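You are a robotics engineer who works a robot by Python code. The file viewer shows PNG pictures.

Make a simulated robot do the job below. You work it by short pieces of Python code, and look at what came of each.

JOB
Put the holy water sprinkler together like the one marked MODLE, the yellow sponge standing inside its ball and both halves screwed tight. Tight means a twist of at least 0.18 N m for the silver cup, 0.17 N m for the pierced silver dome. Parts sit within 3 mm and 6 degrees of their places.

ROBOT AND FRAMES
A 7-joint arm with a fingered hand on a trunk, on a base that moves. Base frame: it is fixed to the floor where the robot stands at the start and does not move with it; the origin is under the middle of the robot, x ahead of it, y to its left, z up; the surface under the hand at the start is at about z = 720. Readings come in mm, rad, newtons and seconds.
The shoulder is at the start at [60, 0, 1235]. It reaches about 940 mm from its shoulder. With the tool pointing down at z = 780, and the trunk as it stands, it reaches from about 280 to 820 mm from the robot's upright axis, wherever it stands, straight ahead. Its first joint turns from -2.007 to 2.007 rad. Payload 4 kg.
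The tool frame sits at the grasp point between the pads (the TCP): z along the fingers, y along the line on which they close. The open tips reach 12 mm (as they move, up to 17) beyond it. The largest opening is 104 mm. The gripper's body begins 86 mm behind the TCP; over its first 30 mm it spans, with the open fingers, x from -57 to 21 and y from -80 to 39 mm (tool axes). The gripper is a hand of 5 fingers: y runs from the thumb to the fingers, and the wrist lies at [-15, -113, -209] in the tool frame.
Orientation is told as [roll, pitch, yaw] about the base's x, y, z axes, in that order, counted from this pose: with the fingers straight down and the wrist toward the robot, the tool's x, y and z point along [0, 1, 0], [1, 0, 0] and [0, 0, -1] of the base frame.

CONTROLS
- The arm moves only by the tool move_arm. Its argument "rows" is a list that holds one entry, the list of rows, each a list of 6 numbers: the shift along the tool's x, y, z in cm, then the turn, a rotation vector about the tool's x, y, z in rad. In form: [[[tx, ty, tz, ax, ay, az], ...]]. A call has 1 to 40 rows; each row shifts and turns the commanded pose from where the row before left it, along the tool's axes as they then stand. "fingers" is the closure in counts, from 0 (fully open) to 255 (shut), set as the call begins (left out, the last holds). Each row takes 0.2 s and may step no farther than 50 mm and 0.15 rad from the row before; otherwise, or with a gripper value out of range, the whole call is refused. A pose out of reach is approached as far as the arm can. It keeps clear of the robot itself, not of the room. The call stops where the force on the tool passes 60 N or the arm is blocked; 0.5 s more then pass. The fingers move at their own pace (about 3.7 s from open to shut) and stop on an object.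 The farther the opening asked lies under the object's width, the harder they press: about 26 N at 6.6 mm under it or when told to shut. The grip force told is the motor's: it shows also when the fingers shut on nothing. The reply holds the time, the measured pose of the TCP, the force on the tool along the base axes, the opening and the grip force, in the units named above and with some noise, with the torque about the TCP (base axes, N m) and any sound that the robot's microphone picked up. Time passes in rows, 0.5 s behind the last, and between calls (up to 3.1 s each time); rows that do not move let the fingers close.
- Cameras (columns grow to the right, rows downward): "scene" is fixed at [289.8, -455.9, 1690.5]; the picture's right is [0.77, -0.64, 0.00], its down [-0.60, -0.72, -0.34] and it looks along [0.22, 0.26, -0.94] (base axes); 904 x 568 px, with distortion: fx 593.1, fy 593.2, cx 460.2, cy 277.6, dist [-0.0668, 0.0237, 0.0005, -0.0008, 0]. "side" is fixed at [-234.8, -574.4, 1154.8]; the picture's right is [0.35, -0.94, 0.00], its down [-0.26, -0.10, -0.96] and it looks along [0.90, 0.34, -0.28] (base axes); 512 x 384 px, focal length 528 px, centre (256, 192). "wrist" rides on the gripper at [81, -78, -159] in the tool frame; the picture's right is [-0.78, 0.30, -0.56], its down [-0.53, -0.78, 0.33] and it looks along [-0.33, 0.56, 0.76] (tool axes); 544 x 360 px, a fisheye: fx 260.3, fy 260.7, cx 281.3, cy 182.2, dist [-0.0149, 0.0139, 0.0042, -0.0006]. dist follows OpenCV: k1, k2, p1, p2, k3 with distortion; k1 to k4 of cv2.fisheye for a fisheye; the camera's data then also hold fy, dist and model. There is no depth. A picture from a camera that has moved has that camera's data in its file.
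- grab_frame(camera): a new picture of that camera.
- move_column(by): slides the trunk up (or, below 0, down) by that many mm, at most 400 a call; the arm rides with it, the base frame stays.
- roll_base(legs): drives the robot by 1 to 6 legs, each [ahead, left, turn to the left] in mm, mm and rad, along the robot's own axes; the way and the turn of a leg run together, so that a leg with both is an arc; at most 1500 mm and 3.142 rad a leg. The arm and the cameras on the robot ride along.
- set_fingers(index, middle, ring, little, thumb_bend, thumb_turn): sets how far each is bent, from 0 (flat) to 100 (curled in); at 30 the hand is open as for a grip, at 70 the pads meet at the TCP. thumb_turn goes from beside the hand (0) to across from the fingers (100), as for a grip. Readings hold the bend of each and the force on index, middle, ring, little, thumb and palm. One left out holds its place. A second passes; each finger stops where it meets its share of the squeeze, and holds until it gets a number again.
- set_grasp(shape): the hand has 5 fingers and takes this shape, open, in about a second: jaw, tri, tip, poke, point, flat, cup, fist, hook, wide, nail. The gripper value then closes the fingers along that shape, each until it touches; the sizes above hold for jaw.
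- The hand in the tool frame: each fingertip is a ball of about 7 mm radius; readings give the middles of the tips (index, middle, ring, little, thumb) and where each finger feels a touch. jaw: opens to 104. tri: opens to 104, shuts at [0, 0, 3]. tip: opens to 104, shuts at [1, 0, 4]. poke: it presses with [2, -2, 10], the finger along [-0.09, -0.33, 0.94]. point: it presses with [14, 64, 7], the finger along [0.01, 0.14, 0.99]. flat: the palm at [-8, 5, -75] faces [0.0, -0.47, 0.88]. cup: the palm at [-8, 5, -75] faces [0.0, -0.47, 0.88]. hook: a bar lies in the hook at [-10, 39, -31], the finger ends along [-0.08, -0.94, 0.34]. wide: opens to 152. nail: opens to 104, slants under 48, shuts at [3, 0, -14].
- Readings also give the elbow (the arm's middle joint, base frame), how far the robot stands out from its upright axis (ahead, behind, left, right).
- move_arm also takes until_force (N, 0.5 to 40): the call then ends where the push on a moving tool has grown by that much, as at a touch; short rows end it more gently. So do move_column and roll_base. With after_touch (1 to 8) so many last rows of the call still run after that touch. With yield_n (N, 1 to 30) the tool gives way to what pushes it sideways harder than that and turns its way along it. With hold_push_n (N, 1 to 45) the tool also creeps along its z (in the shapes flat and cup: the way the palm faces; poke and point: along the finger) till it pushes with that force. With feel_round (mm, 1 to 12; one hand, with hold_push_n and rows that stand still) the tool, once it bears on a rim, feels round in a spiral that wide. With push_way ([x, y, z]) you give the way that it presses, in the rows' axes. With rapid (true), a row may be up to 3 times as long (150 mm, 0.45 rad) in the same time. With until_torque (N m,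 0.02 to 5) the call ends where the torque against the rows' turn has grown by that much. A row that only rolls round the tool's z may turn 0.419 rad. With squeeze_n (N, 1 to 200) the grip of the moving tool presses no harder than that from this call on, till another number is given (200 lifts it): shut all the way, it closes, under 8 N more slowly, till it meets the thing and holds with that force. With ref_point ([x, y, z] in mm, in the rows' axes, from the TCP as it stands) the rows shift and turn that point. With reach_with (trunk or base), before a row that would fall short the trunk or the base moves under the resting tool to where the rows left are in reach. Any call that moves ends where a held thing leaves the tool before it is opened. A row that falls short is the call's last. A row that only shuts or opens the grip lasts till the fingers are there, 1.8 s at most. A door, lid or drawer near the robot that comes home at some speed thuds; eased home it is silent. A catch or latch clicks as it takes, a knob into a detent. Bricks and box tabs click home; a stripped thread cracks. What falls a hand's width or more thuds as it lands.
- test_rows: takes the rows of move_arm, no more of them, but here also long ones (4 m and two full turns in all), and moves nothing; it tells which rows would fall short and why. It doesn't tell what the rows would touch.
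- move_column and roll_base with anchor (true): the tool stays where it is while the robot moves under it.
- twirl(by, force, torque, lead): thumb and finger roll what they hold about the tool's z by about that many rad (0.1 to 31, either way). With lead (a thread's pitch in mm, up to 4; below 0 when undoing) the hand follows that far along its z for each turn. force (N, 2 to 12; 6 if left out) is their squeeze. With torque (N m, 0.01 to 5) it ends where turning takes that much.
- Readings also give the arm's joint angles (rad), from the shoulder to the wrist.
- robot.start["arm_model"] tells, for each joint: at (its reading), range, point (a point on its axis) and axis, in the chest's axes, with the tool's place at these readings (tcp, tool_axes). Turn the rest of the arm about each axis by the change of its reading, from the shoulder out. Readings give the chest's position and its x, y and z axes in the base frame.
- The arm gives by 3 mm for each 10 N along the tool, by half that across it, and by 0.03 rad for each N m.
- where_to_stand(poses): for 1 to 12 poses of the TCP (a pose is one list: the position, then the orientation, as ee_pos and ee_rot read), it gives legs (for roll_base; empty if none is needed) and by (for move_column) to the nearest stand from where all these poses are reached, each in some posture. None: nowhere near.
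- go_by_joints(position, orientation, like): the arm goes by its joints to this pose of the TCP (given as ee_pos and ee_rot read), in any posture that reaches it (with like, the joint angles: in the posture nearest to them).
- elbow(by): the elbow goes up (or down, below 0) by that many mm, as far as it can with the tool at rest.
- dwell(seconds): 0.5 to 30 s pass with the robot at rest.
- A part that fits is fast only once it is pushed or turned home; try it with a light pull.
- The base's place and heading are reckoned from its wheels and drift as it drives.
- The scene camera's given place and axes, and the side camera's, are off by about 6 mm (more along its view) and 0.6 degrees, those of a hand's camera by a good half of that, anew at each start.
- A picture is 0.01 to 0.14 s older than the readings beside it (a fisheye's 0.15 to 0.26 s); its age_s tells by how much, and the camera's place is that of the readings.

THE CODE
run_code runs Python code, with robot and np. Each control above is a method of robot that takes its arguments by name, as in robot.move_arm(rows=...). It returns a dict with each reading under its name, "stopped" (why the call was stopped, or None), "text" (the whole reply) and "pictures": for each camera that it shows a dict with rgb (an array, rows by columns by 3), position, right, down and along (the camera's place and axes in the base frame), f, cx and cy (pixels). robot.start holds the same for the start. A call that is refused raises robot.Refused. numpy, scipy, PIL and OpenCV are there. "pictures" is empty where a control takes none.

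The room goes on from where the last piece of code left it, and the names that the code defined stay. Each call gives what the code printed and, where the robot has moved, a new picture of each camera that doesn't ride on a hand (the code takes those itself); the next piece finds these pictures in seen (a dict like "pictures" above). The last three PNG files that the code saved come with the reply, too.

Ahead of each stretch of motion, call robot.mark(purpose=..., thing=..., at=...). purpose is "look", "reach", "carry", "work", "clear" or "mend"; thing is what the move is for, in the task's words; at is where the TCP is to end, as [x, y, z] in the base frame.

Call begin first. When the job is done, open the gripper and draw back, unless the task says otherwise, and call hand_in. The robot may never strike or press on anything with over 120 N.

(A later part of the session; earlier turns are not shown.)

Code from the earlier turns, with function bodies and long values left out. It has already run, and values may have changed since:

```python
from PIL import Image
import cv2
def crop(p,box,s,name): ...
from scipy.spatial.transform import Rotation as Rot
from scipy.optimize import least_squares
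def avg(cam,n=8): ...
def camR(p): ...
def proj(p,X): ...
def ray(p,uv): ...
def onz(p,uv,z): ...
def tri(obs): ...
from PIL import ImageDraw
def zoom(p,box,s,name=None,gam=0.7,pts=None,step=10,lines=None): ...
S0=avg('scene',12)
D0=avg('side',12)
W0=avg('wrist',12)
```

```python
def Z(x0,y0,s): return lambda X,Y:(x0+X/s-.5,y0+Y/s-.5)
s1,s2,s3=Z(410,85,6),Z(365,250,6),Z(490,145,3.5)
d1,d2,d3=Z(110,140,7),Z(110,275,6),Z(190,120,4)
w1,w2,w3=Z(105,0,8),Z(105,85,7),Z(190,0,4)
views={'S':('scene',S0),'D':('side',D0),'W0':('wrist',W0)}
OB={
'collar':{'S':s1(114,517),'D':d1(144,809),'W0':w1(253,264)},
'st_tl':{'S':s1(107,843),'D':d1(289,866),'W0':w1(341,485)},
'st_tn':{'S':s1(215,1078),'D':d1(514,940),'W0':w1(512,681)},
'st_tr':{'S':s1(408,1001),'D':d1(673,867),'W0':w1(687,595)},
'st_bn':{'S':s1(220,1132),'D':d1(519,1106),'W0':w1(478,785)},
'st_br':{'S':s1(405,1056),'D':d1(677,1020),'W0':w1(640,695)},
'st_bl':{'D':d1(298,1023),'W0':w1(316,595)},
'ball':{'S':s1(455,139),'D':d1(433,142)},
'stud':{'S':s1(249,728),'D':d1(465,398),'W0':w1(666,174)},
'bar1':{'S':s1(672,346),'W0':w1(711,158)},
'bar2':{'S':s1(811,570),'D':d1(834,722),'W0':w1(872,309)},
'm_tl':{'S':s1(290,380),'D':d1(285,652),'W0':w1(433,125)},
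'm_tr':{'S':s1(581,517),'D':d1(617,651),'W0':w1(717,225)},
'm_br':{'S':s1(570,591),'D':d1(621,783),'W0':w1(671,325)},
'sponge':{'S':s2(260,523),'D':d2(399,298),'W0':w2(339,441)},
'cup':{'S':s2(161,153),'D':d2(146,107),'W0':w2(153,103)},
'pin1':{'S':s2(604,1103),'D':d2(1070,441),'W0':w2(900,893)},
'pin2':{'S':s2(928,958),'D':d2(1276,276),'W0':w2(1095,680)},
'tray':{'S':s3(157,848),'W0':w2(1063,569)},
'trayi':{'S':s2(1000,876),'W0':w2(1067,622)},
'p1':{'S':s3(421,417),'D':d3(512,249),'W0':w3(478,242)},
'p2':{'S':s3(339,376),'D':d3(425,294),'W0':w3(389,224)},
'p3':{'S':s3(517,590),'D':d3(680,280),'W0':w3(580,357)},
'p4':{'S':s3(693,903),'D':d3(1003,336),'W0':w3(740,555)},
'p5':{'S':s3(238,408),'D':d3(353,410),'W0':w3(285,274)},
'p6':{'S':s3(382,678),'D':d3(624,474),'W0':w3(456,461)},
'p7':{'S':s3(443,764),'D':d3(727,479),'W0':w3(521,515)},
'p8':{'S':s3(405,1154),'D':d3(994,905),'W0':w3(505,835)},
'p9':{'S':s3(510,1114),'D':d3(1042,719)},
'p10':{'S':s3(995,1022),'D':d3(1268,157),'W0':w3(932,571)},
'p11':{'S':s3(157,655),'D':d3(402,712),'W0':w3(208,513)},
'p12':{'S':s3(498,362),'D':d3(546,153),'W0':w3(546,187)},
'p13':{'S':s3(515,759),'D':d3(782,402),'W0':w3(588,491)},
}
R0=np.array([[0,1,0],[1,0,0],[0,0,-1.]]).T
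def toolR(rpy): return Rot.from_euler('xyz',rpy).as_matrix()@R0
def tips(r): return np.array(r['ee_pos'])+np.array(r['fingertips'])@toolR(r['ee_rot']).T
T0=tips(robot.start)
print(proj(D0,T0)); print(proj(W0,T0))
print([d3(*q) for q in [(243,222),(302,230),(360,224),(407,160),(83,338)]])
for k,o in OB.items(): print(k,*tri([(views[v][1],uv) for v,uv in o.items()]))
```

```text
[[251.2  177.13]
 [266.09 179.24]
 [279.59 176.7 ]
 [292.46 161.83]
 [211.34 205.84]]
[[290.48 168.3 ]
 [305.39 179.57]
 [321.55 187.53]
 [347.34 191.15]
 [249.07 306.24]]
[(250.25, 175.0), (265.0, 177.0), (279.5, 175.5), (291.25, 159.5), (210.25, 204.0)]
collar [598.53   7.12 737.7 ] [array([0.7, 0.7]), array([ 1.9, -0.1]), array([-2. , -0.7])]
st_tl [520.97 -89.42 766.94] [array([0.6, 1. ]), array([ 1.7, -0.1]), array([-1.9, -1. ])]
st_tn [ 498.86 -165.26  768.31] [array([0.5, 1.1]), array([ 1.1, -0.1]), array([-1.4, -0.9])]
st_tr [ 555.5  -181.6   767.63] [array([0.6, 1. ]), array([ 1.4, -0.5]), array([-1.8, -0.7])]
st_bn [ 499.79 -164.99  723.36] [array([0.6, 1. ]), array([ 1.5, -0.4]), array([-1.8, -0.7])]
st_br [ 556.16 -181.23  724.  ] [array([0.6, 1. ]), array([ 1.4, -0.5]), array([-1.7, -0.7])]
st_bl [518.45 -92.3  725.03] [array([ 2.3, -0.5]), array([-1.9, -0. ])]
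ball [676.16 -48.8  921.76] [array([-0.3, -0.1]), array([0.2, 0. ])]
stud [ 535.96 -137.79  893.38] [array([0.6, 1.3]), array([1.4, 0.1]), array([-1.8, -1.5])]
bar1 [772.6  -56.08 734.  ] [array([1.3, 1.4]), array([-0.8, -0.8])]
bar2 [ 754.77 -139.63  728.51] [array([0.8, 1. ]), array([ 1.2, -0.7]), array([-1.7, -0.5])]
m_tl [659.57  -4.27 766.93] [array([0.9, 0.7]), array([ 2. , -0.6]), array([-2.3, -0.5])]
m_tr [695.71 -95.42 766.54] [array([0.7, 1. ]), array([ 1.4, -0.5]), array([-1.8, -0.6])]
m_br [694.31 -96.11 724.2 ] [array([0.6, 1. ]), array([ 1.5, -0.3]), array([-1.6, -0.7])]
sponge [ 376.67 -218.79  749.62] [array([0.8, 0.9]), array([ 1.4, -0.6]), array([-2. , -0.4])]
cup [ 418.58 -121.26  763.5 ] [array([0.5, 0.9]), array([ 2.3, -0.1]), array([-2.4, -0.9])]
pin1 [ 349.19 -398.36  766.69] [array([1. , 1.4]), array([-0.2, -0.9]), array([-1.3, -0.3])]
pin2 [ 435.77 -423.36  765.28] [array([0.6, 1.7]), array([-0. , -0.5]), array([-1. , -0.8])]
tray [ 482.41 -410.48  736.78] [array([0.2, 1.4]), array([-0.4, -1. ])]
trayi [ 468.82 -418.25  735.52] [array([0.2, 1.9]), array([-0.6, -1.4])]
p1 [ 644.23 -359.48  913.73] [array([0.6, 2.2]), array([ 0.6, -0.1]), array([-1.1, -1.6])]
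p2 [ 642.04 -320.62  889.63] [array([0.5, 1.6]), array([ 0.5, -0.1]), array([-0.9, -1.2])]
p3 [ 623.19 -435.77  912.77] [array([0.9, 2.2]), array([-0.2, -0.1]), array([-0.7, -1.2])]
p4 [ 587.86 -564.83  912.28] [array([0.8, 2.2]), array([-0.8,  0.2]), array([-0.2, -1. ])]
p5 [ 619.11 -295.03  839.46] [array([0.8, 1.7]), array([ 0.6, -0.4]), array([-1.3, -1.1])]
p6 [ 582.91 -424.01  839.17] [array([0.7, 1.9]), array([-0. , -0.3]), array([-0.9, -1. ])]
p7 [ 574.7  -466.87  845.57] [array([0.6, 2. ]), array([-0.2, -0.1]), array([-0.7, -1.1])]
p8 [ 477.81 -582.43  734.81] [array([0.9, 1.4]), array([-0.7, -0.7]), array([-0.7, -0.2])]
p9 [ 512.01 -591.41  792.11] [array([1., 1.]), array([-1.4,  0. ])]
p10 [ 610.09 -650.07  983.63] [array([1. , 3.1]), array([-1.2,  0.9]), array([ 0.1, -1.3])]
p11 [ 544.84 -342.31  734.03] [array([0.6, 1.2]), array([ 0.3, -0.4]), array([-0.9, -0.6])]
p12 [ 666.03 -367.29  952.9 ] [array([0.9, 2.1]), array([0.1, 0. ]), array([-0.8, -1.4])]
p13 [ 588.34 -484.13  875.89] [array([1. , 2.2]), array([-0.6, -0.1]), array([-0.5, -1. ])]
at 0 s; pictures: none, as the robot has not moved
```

```python
def corr(p,c):
    q=dict(p); M=camR(p); q['position']=p['position']+M.T@c[:3]
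    M2=Rot.from_rotvec(c[3:6]).as_matrix()@M; q['right'],q['down'],q['along']=M2; return q
KN=[('D',T0[i],d3(*q),1.0) for i,q in enumerate([(243,223),(302,231),(360,224),(407,161),(84,341)])]
LEV=[['st_bn','st_br','st_bl','m_br'],['st_tl','st_tn','st_tr','m_tl','m_tr'],['pin1','pin2'],['bar1','bar2']]
VER=[('st_tn','st_bn'),('st_tr','st_br'),('st_tl','st_bl'),('m_tr','m_br')]
CN=['scene','side','wrist']
def BA(verbose=True):
    names=list(OB); X0=np.array([tri([(views[v][1],uv) for v,uv in OB[k].items()])[0] for k in names])
    wv=[v for v in views if views[v][0]=='wrist']
    def unpack(x):
        C={c:x[6*i:6*i+6] for i,c in enumerate(CN)}; E={v:x[18+6*i:24+6*i] for i,v in enumerate(wv)}
        X=dict(zip(names,x[18+6*len(wv):].reshape(-1,3))); return C,E,X
    def res(x):
        C,E,X=unpack(x); V={v:corr(p,C[c]+E.get(v,0)) for v,(c,p) in views.items()}; r=[]
        for v in V:
            ks=[k for k in names if v in OB[k]]
            if ks: r+=list(((proj(V[v],[X[k] for k in ks])-np.array([OB[k][v] for k in ks]))/0.35).ravel())
        for v,Xk,uv,sg in KN: r+=list((proj(V[v],Xk)[0]-uv)/sg)
        for g in LEV:
            z=np.array([X[k][2] for k in g]); r+=list((z-z.mean())/0.2)
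        for a,b in VER: r+=list((X[a][:2]-X[b][:2])/0.3)
        for c in CN:
            f=0.55 if c=='wrist' else 1
            r+=list(C[c][:3]/(np.array([4,4,7])*f))+list(C[c][3:]/(0.007*f))
        for v in wv: r+=list(E[v][:3]/0.4)+list(E[v][3:]/0.0015)
        return np.array(r)
    x0=np.r_[np.zeros(18+6*len(wv)),X0.ravel()]
    s=least_squares(res,x0,loss='soft_l1',f_scale=2,x_scale='jac')
    C,E,X=unpack(s.x); cov=np.linalg.inv(s.jac.T@s.jac); sd=np.sqrt(np.diag(cov))[18+6*len(wv):].reshape(-1,3)
    if verbose:
        print('rms',np.sqrt(np.mean(s.fun**2)))
        for c in CN: print(c,C[c][:3],np.degrees(C[c][3:]))
        for v in wv: print(v,E[v][:3],np.degrees(E[v][3:]))
        for k,d in zip(names,sd):
            if not k[1].isdigit(): print(k,X[k],d)
    return C,E,X
C,E,X=BA()
Sc,Dc,Wc=corr(S0,C['scene']),corr(D0,C['side']),corr(W0,C['wrist'])
zoom(W0,(225,140,365,320),6,'a.png',pts=proj(Wc,T0))
zoom(D0,(190,120,310,220),8,'b.png',pts=proj(Dc,T0))
```

```text
rms 0.44537563239996336
scene [ 1.47  3.51 -2.73] [-0.04 -0.03 -0.05]
side [-1.83  4.58  6.2 ] [-0.3  -0.28  0.1 ]
wrist [ 0.52 -1.1  -4.25] [0.05 0.06 0.18]
W0 [ 0.02 -0.04 -0.04] [0.01 0.01 0.03]
collar [597.87   4.69 739.58] [4.44 3.87 3.04]
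st_tl [520.45 -91.61 768.43] [3.78 3.04 2.57]
st_tn [ 499.25 -166.84  768.47] [3.61 2.49 2.57]
st_tr [ 555.76 -183.07  768.4 ] [3.97 2.46 2.57]
st_bn [ 499.28 -166.89  724.99] [3.62 2.5  2.85]
st_br [ 555.85 -183.04  725.04] [3.98 2.47 2.86]
st_bl [520.45 -91.69 724.98] [3.78 3.05 2.86]
ball [676.15 -53.14 922.56] [4.63 3.42 1.98]
stud [ 536.23 -139.04  893.62] [3.67 2.6  1.76]
bar1 [775.43 -54.3  729.98] [5.7  3.78 3.16]
bar2 [ 754.66 -141.42  729.94] [5.5  3.13 3.15]
m_tl [659.    -6.3  768.42] [4.79 3.85 2.58]
m_tr [694.93 -97.6  768.41] [4.99 3.25 2.58]
m_br [694.88 -97.62 725.  ] [5.   3.25 2.86]
sponge [ 376.19 -220.61  750.8 ] [2.99 2.06 2.57]
cup [ 418.06 -123.24  764.94] [3.22 2.7  2.56]
pin1 [ 349.   -399.96  766.88] [2.82 1.27 2.37]
pin2 [ 435.29 -424.88  766.75] [3.25 1.33 2.37]
tray [ 483.78 -412.41  733.17] [3.62 1.49 3.25]
trayi [ 470.27 -420.07  731.93] [3.55 1.49 3.33]
at 0 s; pictures: a.png, b.png
```

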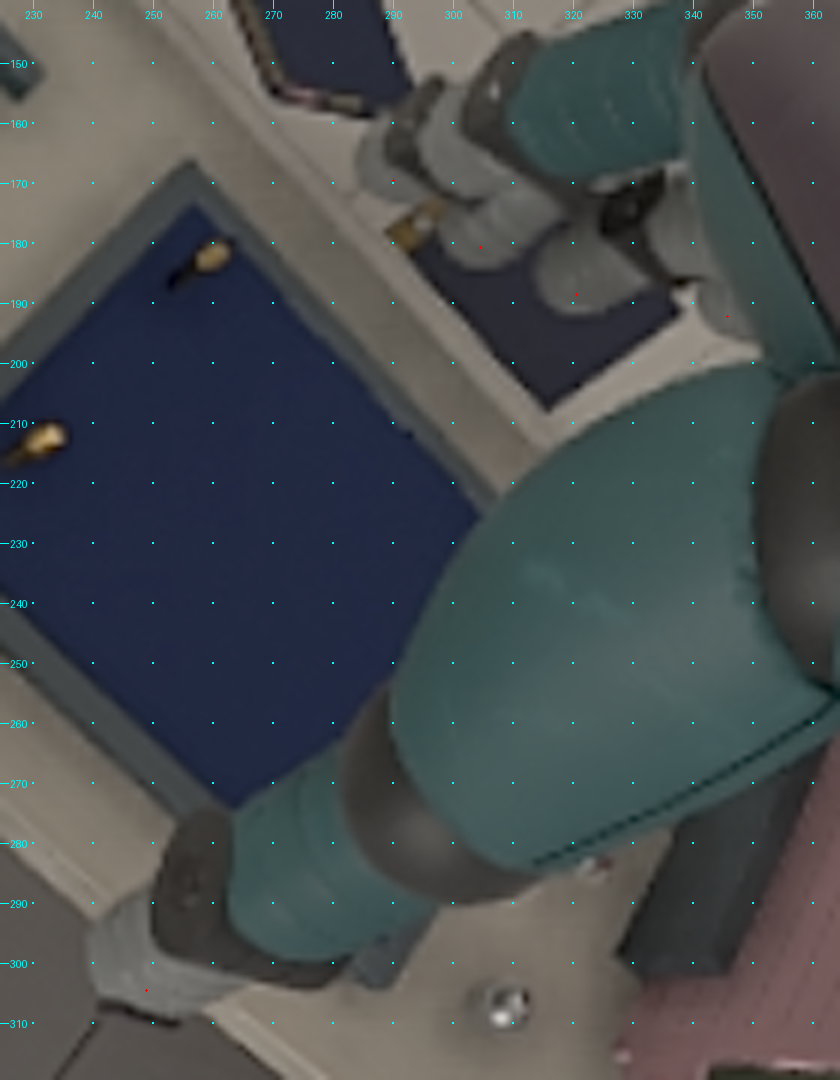

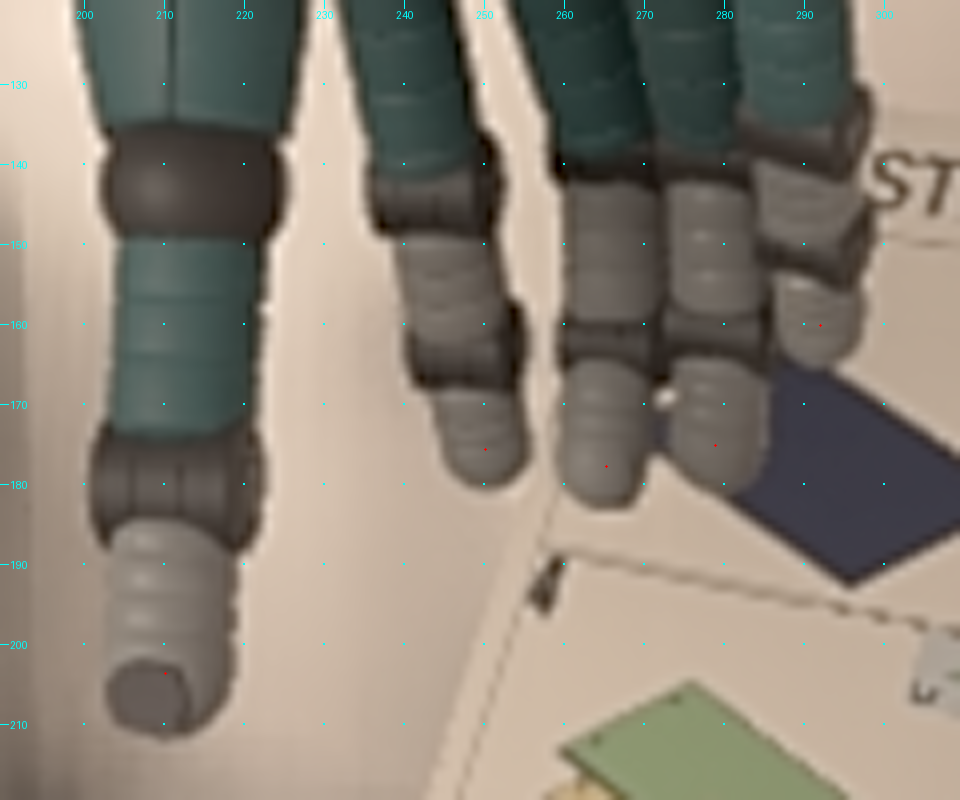

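```python
KN+= [('W0',T0[0],(291,165.6),1.0),('W0',T0[1],(305,176.8),1.0),('W0',T0[2],(321.2,184.4),1.0)]
C,E,X=BA()
Sc,Dc,Wc=corr(S0,C['scene']),corr(D0,C['side']),corr(W0,C['wrist'])
zoom(S0,(230,0,560,210),4,'a.png',step=20,gam=.55)
zoom(D0,(0,0,320,320),4,'b.png',step=20,gam=.55)
zoom(S0,(200,380,470,568),4,'c.png',step=20,gam=.55)
```

```text
rms 0.46285836473923525
scene [ 0.37  5.91 -1.22] [ 0.04  0.05 -0.1 ]
side [-1.88  3.89  5.05] [-0.21 -0.27  0.04]
wrist [ 0.05  2.   -5.27] [0.08 0.03 0.17]
W0 [ 0.    0.06 -0.05] [0.01 0.01 0.02]
collar [592.52   1.8  741.06] [3.01 3.07 2.74]
st_tl [515.54 -93.97 769.8 ] [2.32 2.31 2.25]
st_tn [ 494.41 -168.84  769.84] [2.12 1.81 2.25]
st_tr [ 550.61 -185.04  769.76] [2.44 1.78 2.24]
st_bn [ 494.42 -168.89  726.54] [2.13 1.81 2.51]
st_br [ 550.69 -185.01  726.58] [2.45 1.79 2.51]
st_bl [515.53 -94.05 726.52] [2.33 2.32 2.51]
ball [670.82 -55.75 923.02] [3.24 2.7  1.85]
stud [ 531.49 -141.15  894.32] [2.28 1.93 1.56]
bar1 [769.13 -57.06 731.36] [4.1  2.99 2.86]
bar2 [ 748.43 -143.71  731.33] [3.89 2.42 2.85]
m_tl [653.33  -9.2  769.77] [3.28 3.03 2.26]
m_tr [ 689.   -100.1   769.76] [3.41 2.49 2.25]
m_br [ 688.95 -100.12  726.54] [3.41 2.49 2.52]
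sponge [ 371.84 -222.36  752.55] [1.53 1.41 2.19]
cup [ 413.55 -125.47  766.56] [1.82 2.01 2.23]
pin1 [ 344.83 -400.85  768.43] [1.27 0.84 1.94]
pin2 [ 430.67 -425.7   768.29] [1.65 0.96 1.95]
tray [ 478.92 -413.29  734.67] [2.04 1.1  2.87]
trayi [ 465.48 -420.91  733.41] [1.98 1.13 2.94]
at 0 s; pictures: a.png, b.png, c.png
```

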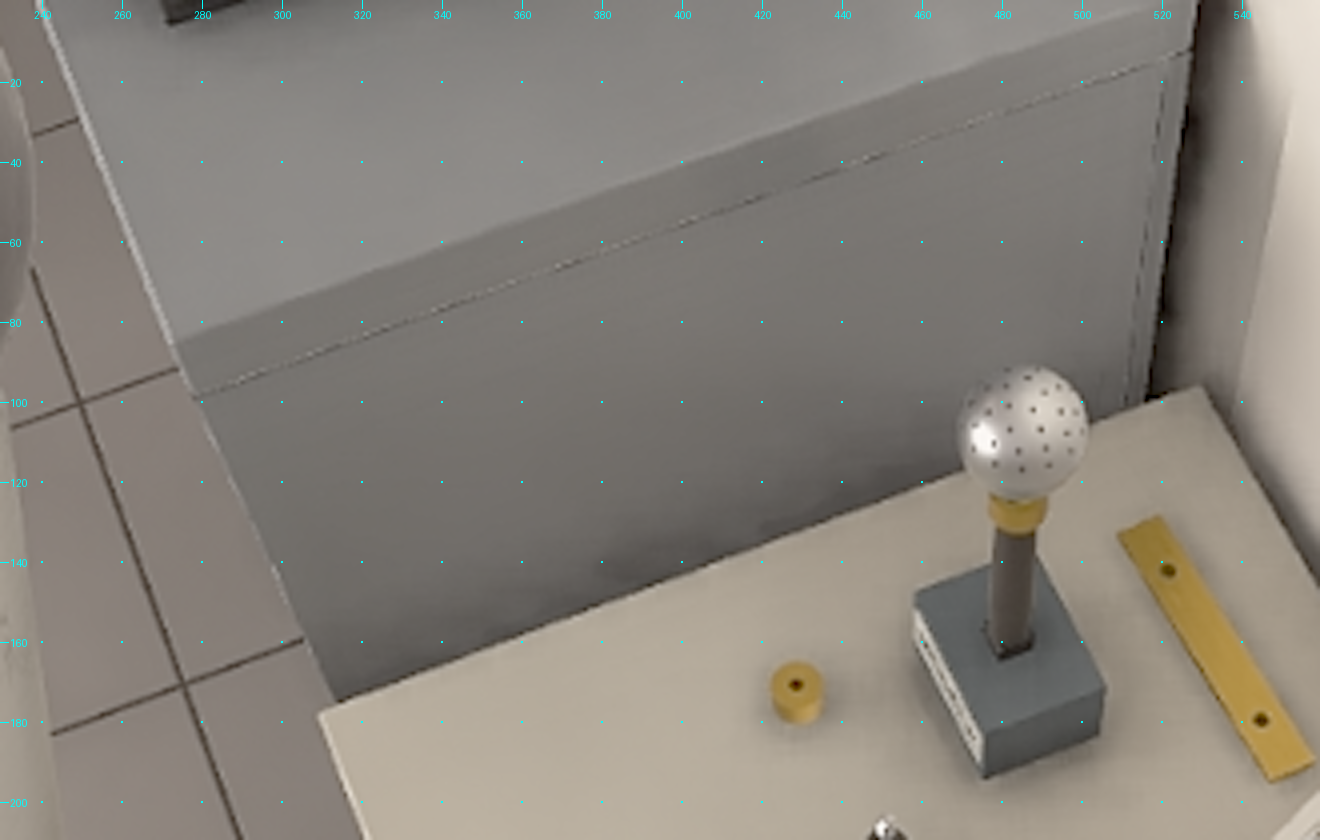

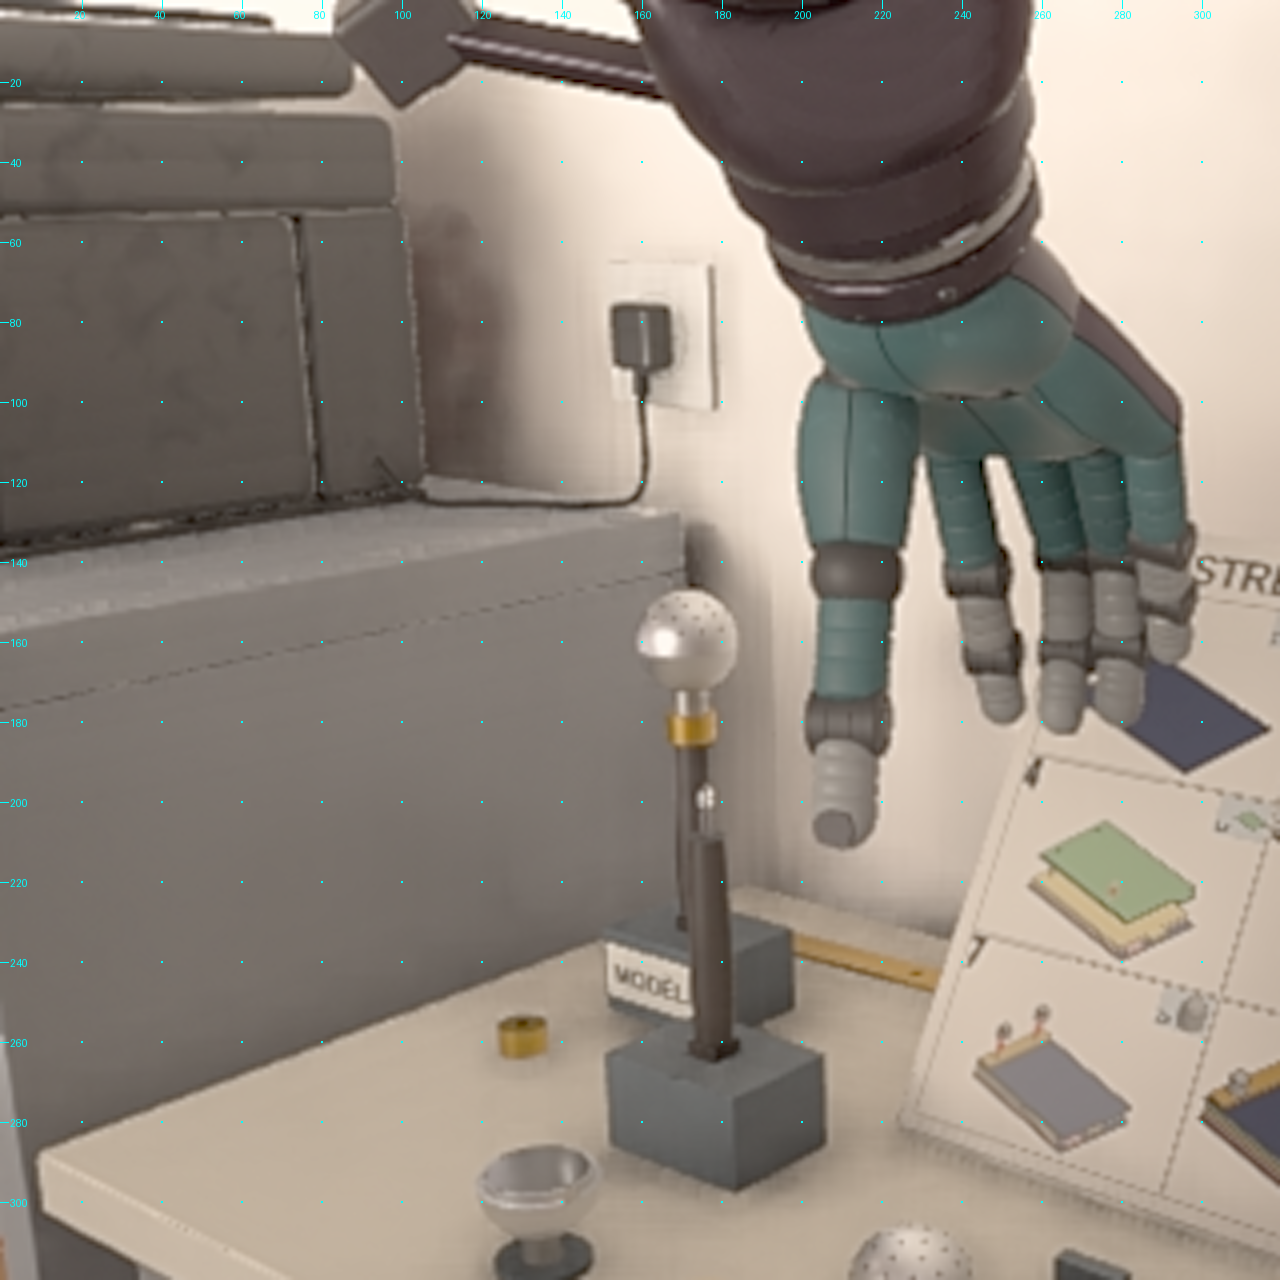

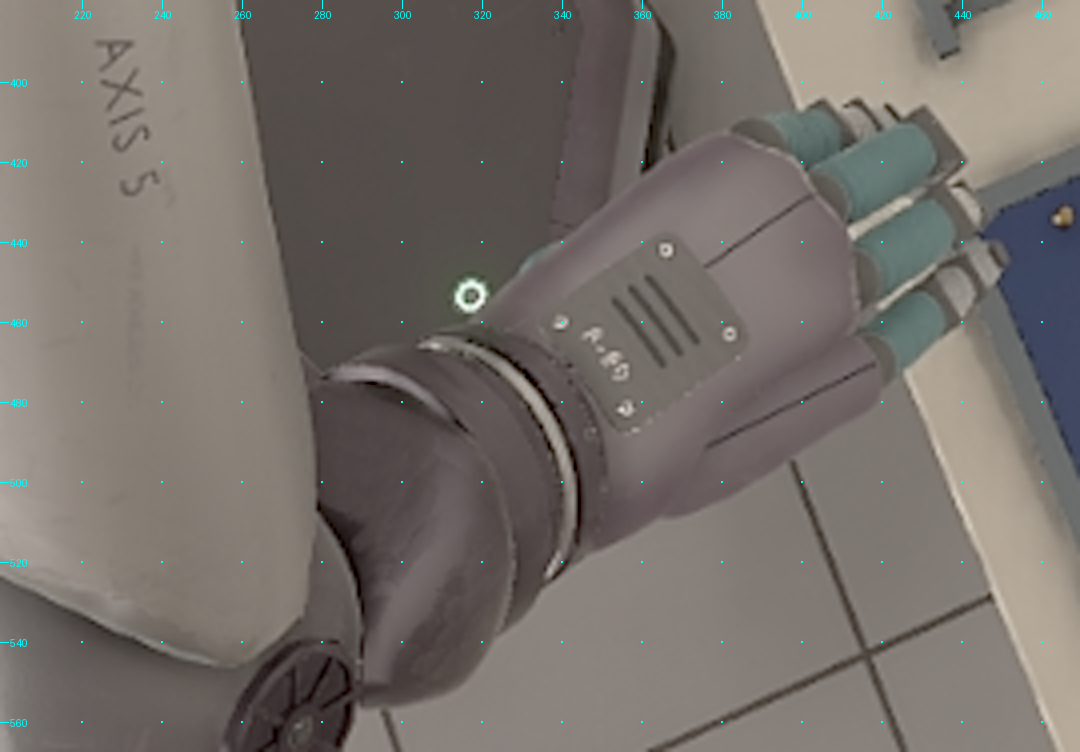

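```python
s4,d4=Z(230,0,4),Z(0,0,4)
cb,e=tri([(Sc,s4(1190,52)),(Dc,d4(685,570))]); print('cabinet back seam',cb,e)
print('front seam',onz(Sc,s4(195,397),cb[2]))
print('table corners',tri([(Sc,s4(319,714)),(Dc,d4(38,1157))]),tri([(Sc,s4(1200,387)),(Dc,d4(745,886))]))
print('poster',onz(Sc,s3(22,412),724),onz(Sc,s3(402,28),984))
print('handle top',tri([(Sc,s1(251,756)),(Dc,d1(468,483)),(Wc,w1(634,245))]))
print('handle foot',tri([(Sc,s1(256,915)),(Dc,d1(479,848)),(Wc,w1(520,530))]))
AM=robot.start['arm_model']
def fk(q,r=None):
    r=r or robot.start
    Rm=np.eye(3); t=np.zeros(3); pts=[]
    for i in range(7):
        a=np.array(AM['axis'][i]); a/=np.linalg.norm(a); p=np.array(AM['point'][i]); pts.append(Rm@p+t)
        Ri=Rot.from_rotvec(a*(q[i]-AM['at'][i])).as_matrix(); t=Rm@(p-Ri@p)+t; Rm=Rm@Ri
    A=np.array(r['chest axes']).T; c=np.array(r['chest position'])
    return A@(Rm@np.array(AM['tcp'])+t)+c, A@Rm@np.array(AM['tool_axes']).T, np.array(pts)@A.T+c
print(fk(robot.start['joint angles']))
def rows_to(p0,Rs,way,step=40,astep=0.12,ease=True):
    # way: list of (pos,R); smooth polyline in base frame -> rows
    from scipy.spatial.transform import Slerp
    ps=[np.array(p0,float)]+[np.array(w[0],float) for w in way]; Rr=Rot.from_matrix([Rs]+[w[1] for w in way])
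    L=[max(np.linalg.norm(ps[i+1]-ps[i])/step,(Rr[i].inv()*Rr[i+1]).magnitude()/astep,1e-6) for i in range(len(way))]
    rows=[];pc=ps[0];Rc=Rr[0]
    for i,l in enumerate(L):
        n=int(np.ceil(l)); sl=Slerp([0,1],Rr[i:i+2])
        for k in range(1,n+1):
            p=ps[i]+(ps[i+1]-ps[i])*k/n; Rn=sl(k/n)
            rows.append([float(v) for v in np.r_[Rc.inv().apply(p-pc)/10,(Rc.inv()*Rn).as_rotvec()]]); pc,Rc=p,Rn
    return rows
def Y(deg): return toolR([0,0,np.radians(deg)])
st=robot.start
for yaw in(-15,0,15):
    rows=rows_to(st['ee_pos'],toolR(st['ee_rot']),[((500,-40,990),Y(yaw)),((575,8,900),Y(yaw)),((594,3,730),Y(yaw))],step=60)
    print(yaw,robot.test_rows(rows=[rows])['text'])
```

```text
cabinet back seam [850.57  46.57 920.87] [array([0.1, 0. ]), array([-0.1, -0. ])]
front seam [434.06 166.87 920.87]
table corners (array([418.3 , 140.23, 724.27]), [array([-0.1, -0. ]), array([0.1, 0. ])]) (array([853.35,  14.52, 726.59]), [array([-0.5, -0.3]), array([0.4, 0.1])])
poster [ 574.81 -207.8   724.  ] [ 719.29 -248.54  984.  ]
handle top (array([ 533.87, -139.41,  871.61]), [array([0.3, 0.4]), array([-0.2,  0.1]), array([-0.1, -0.3])])
handle foot (array([ 532.55, -139.88,  774.87]), [array([-0.1,  0.2]), array([0.3, 0.1]), array([-0.1, -0.3])])
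(array([ 245.27, -370.52, 1007.99]), array([[ 0.,  1.,  0.],
       [ 1., -0.,  0.],
       [ 0.,  0., -1.]]), array([[  60.01,    0.17, 1135.05],
       [  60.  ,    0.2 , 1235.05],
       [ 131.71,  -49.31, 1293.73],
       [ 298.84, -164.62, 1430.88],
       [ 245.28, -235.33, 1362.43],
       [ 131.65, -385.62, 1217.12],
       [ 173.83, -385.65, 1161.2 ]]))
-15 every row is in reach
fingertips at the last pose, as now bent (base frame): [[651.0, -6.0, 727.0], [647.0, -22.0, 726.0], [643.0, -39.0, 730.0], [637.0, -53.0, 749.0], [536.0, 19.0, 728.0]]
0 every row is in reach
fingertips at the last pose, as now bent (base frame): [[651.0, 9.0, 727.0], [652.0, -8.0, 726.0], [652.0, -25.0, 730.0], [650.0, -40.0, 749.0], [534.0, 3.0, 728.0]]
15 every row is in reach
fingertips at the last pose, as now bent (base frame): [[648.0, 25.0, 727.0], [653.0, 8.0, 726.0], [657.0, -8.0, 730.0], [659.0, -23.0, 749.0], [536.0, -11.0, 728.0]]
at 0 s; pictures: scene, side
```

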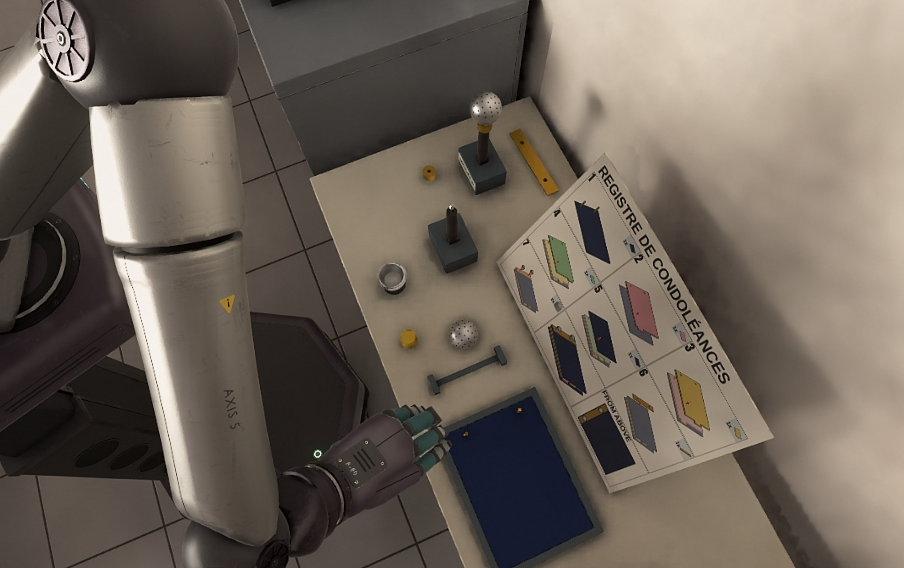

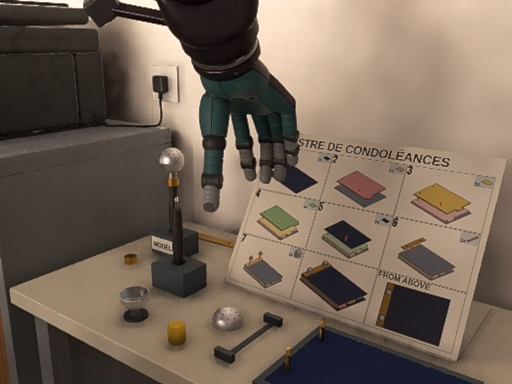

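```python
from scipy.spatial.transform import Slerp
def path_rows(p0,Rs,pts,Re,step=40,astep=0.12,ease=True,nmin=1):
    # corner-rounded path (Chaikin) through pts, orientation slerped over the way
    ps=np.array([p0]+list(pts),float)
    for _ in range(4):
        if len(ps)>2:
            q=[ps[0]]
            for i in range(len(ps)-1):
                if i>0: q.append(.75*ps[i]+.25*ps[i+1])
                if i<len(ps)-2: q.append(.25*ps[i]+.75*ps[i+1])
            q.append(ps[-1]); ps=np.array(q)
    s=np.r_[0,np.cumsum(np.linalg.norm(np.diff(ps,axis=0),axis=1))]
    Rr=Rot.from_matrix([Rs,Re]); ang=(Rr[0].inv()*Rr[1]).magnitude()
    n=max(int(np.ceil(max(s[-1]/step,ang/astep))),nmin)
    w=np.ones(n)
    if ease and n>=2: w=np.r_[.35,.7,np.ones(n-2),.7,.35]
    u=np.cumsum(w)/w.sum(); u[-1]=1; sl=Slerp([0,1],Rr); rows=[]; pc=ps[0]; Rc=Rr[0]
    for t in u:
        p=np.array([np.interp(t*s[-1],s,ps[:,k]) for k in range(3)]); Rn=sl(t)
        rows.append([float(v) for v in np.r_[Rc.inv().apply(p-pc)/10,(Rc.inv()*Rn).as_rotvec()]]); pc,Rc=p,Rn
    return rows
last=robot.start
def show(r,full=False):
    global last; last=r
    if full: print(r['text']); return r
    skip=('trunk','robot x','stands out','chest','elbow','shape')
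    print('\n'.join(l for l in r['text'].split('\n') if not l.startswith(skip))); print('--'); return r
def go(pts,Re,step=40,astep=.12,hold=0,ease=True,**kw):
    rows=path_rows(last['ee_pos'],toolR(last['ee_rot']),pts,Re,step,astep,ease)+[[0.]*6]*hold
    return show(robot.move_arm(rows=[rows],**kw))
robot.mark(purpose='reach',thing='brass collar of the sprinkler',at=[520,-15,960])
show(robot.set_grasp(shape='tip'))
r=go([(440,-90,1010),(520,-15,960)],Y(-4),step=45,fingers=140)
W1=avg('wrist',8); S1=avg('scene',4); D1=avg('side',8); r1=r
zoom(W1,(0,0,544,360),2.5,'a.png',step=40)
```

```text
time: 0.9
ee_pos: [246.3, -371.5, 1008.7]
ee_rot: [0.001, 0.002, 0.0]
force: [-0.8, -0.8, 1.2]
moment: [-0.03, -0.01, 0.0]
opening: 103.1
grip_force: 0.1
bend: [31.0, 90.0, 92.0, 92.0, 30.0, 97.0]
finger forces: [0.0, 0.0, 0.0, 0.0, 0.0, 0.0]
fingertips: [[0.8, 58.3, 3.4], [-8.9, -4.1, -42.4], [-25.7, -7.9, -50.2], [-36.9, -8.7, -54.6], [0.4, -59.5, 1.7]]
joint angles: [0.604, 0.977, -1.021, 1.948, -1.531, -1.37, 0.703]
--
time: 4.8
ee_pos: [518.6, -13.5, 958.5]
ee_rot: [0.002, -0.002, -0.067]
force: [0.3, 0.5, 0.2]
moment: [0.02, 0.02, 0.03]
opening: 46.1
grip_force: 0.1
bend: [52.0, 93.0, 95.0, 96.0, 53.0, 100.0]
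finger forces: [0.0, 0.0, 0.0, 0.0, 0.0, 0.1]
fingertips: [[-0.2, 29.8, 3.8], [-9.3, -4.0, -46.7], [-24.8, -7.0, -55.2], [-37.6, -8.2, -62.2], [0.0, -30.7, 3.0]]
joint angles: [-0.541, 0.878, -0.702, 2.093, -0.759, -0.515, 1.107]
joints allow a turn about the tool's z of: [3.665, -5.934]
--
at 5 s; pictures: scene, side, a.png
```

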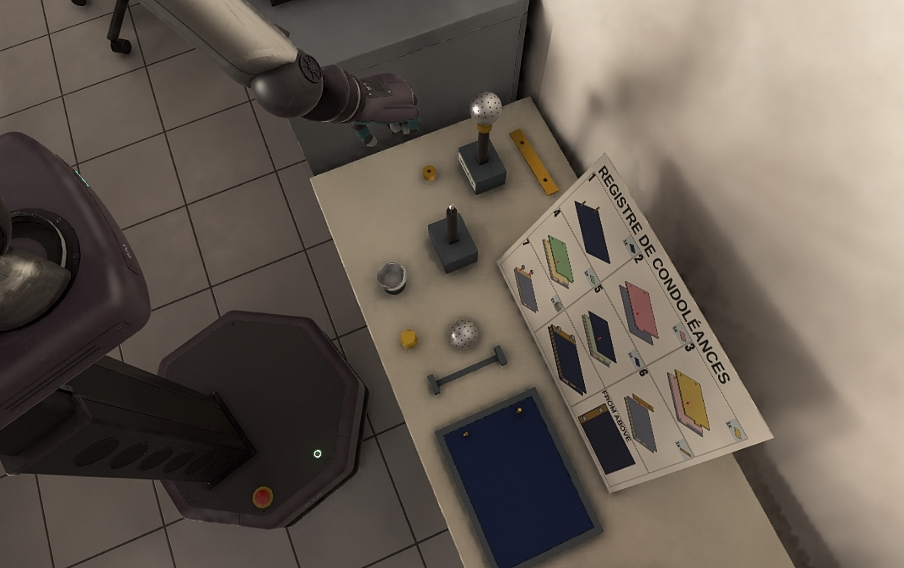

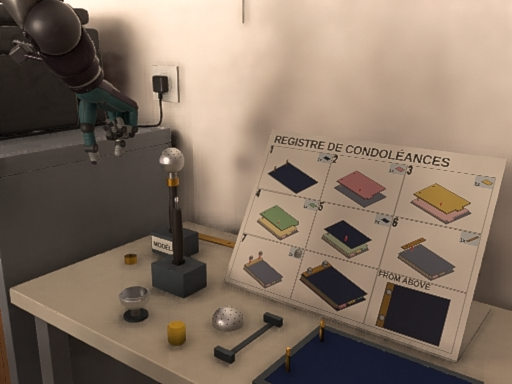

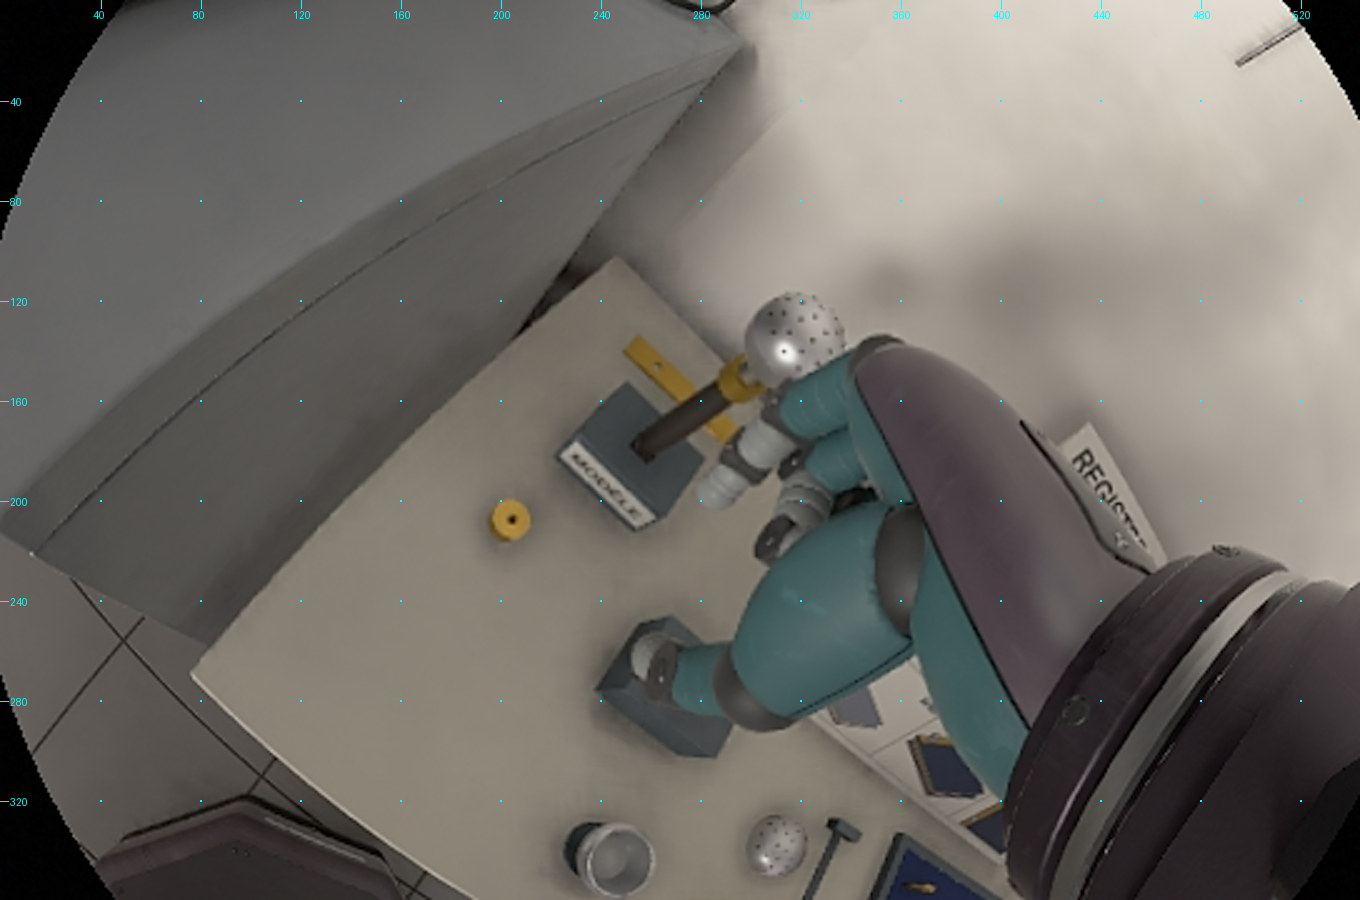

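```python
def still(n=1):
    return robot.dwell(seconds=0.5)
T1=tips(r1)
W1c=corr(W1,C['wrist'])
allp=np.array(list(X.values()))
zoom(W1,(185,95,345,225),8,'a.png',pts=np.r_[proj(W1c,allp),proj(W1c,T1)])
zoom(W1,(215,235,395,360),7,'b.png',pts=np.r_[proj(W1c,allp),proj(W1c,T1)])
a=zoom(S1,(345,95,430,160),8,pts=proj(Sc,T1)); b=zoom(D1,(70,110,145,175),8,pts=proj(Dc,T1))
def hcat(ims,name):
    o=Image.new('RGB',(sum(i.width for i in ims),max(i.height for i in ims))); x=0
    for i in ims: o.paste(i,(x,0)); x+=i.width
    o.save(name)
hcat([a,b],'c.png')
print(W1['position'], np.array(r1['ee_pos'])+toolR(r1['ee_rot'])@[81,-78,-159])
print(W0['position'], np.array(st['ee_pos'])+toolR(st['ee_rot'])@[81,-78,-159])
g=[robot.grab_frame(camera='wrist') for _ in range(3)]
print(g[0].keys(),[ (q['pictures']['wrist']['position'],list(q['pictures']['wrist']['along'])) for q in g])
```

```text
[ 446.9   72.1 1117.6] [ 445.86   72.24 1117.51]
[ 168.9 -291.2 1166.2] [ 168.2  -290.24 1167.12]
dict_keys(['stopped', 'text', 'taken', 'pictures']) [(array([ 446.9,   72.1, 1117.6]), [np.float64(0.5342), np.float64(-0.3674), np.float64(-0.7614)]), (array([ 446.9,   72.1, 1117.6]), [np.float64(0.5342), np.float64(-0.3674), np.float64(-0.7614)]), (array([ 446.9,   72.1, 1117.6]), [np.float64(0.5342), np.float64(-0.3674), np.float64(-0.7614)])]
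at 5 s; pictures: a.png, b.png, c.png
```

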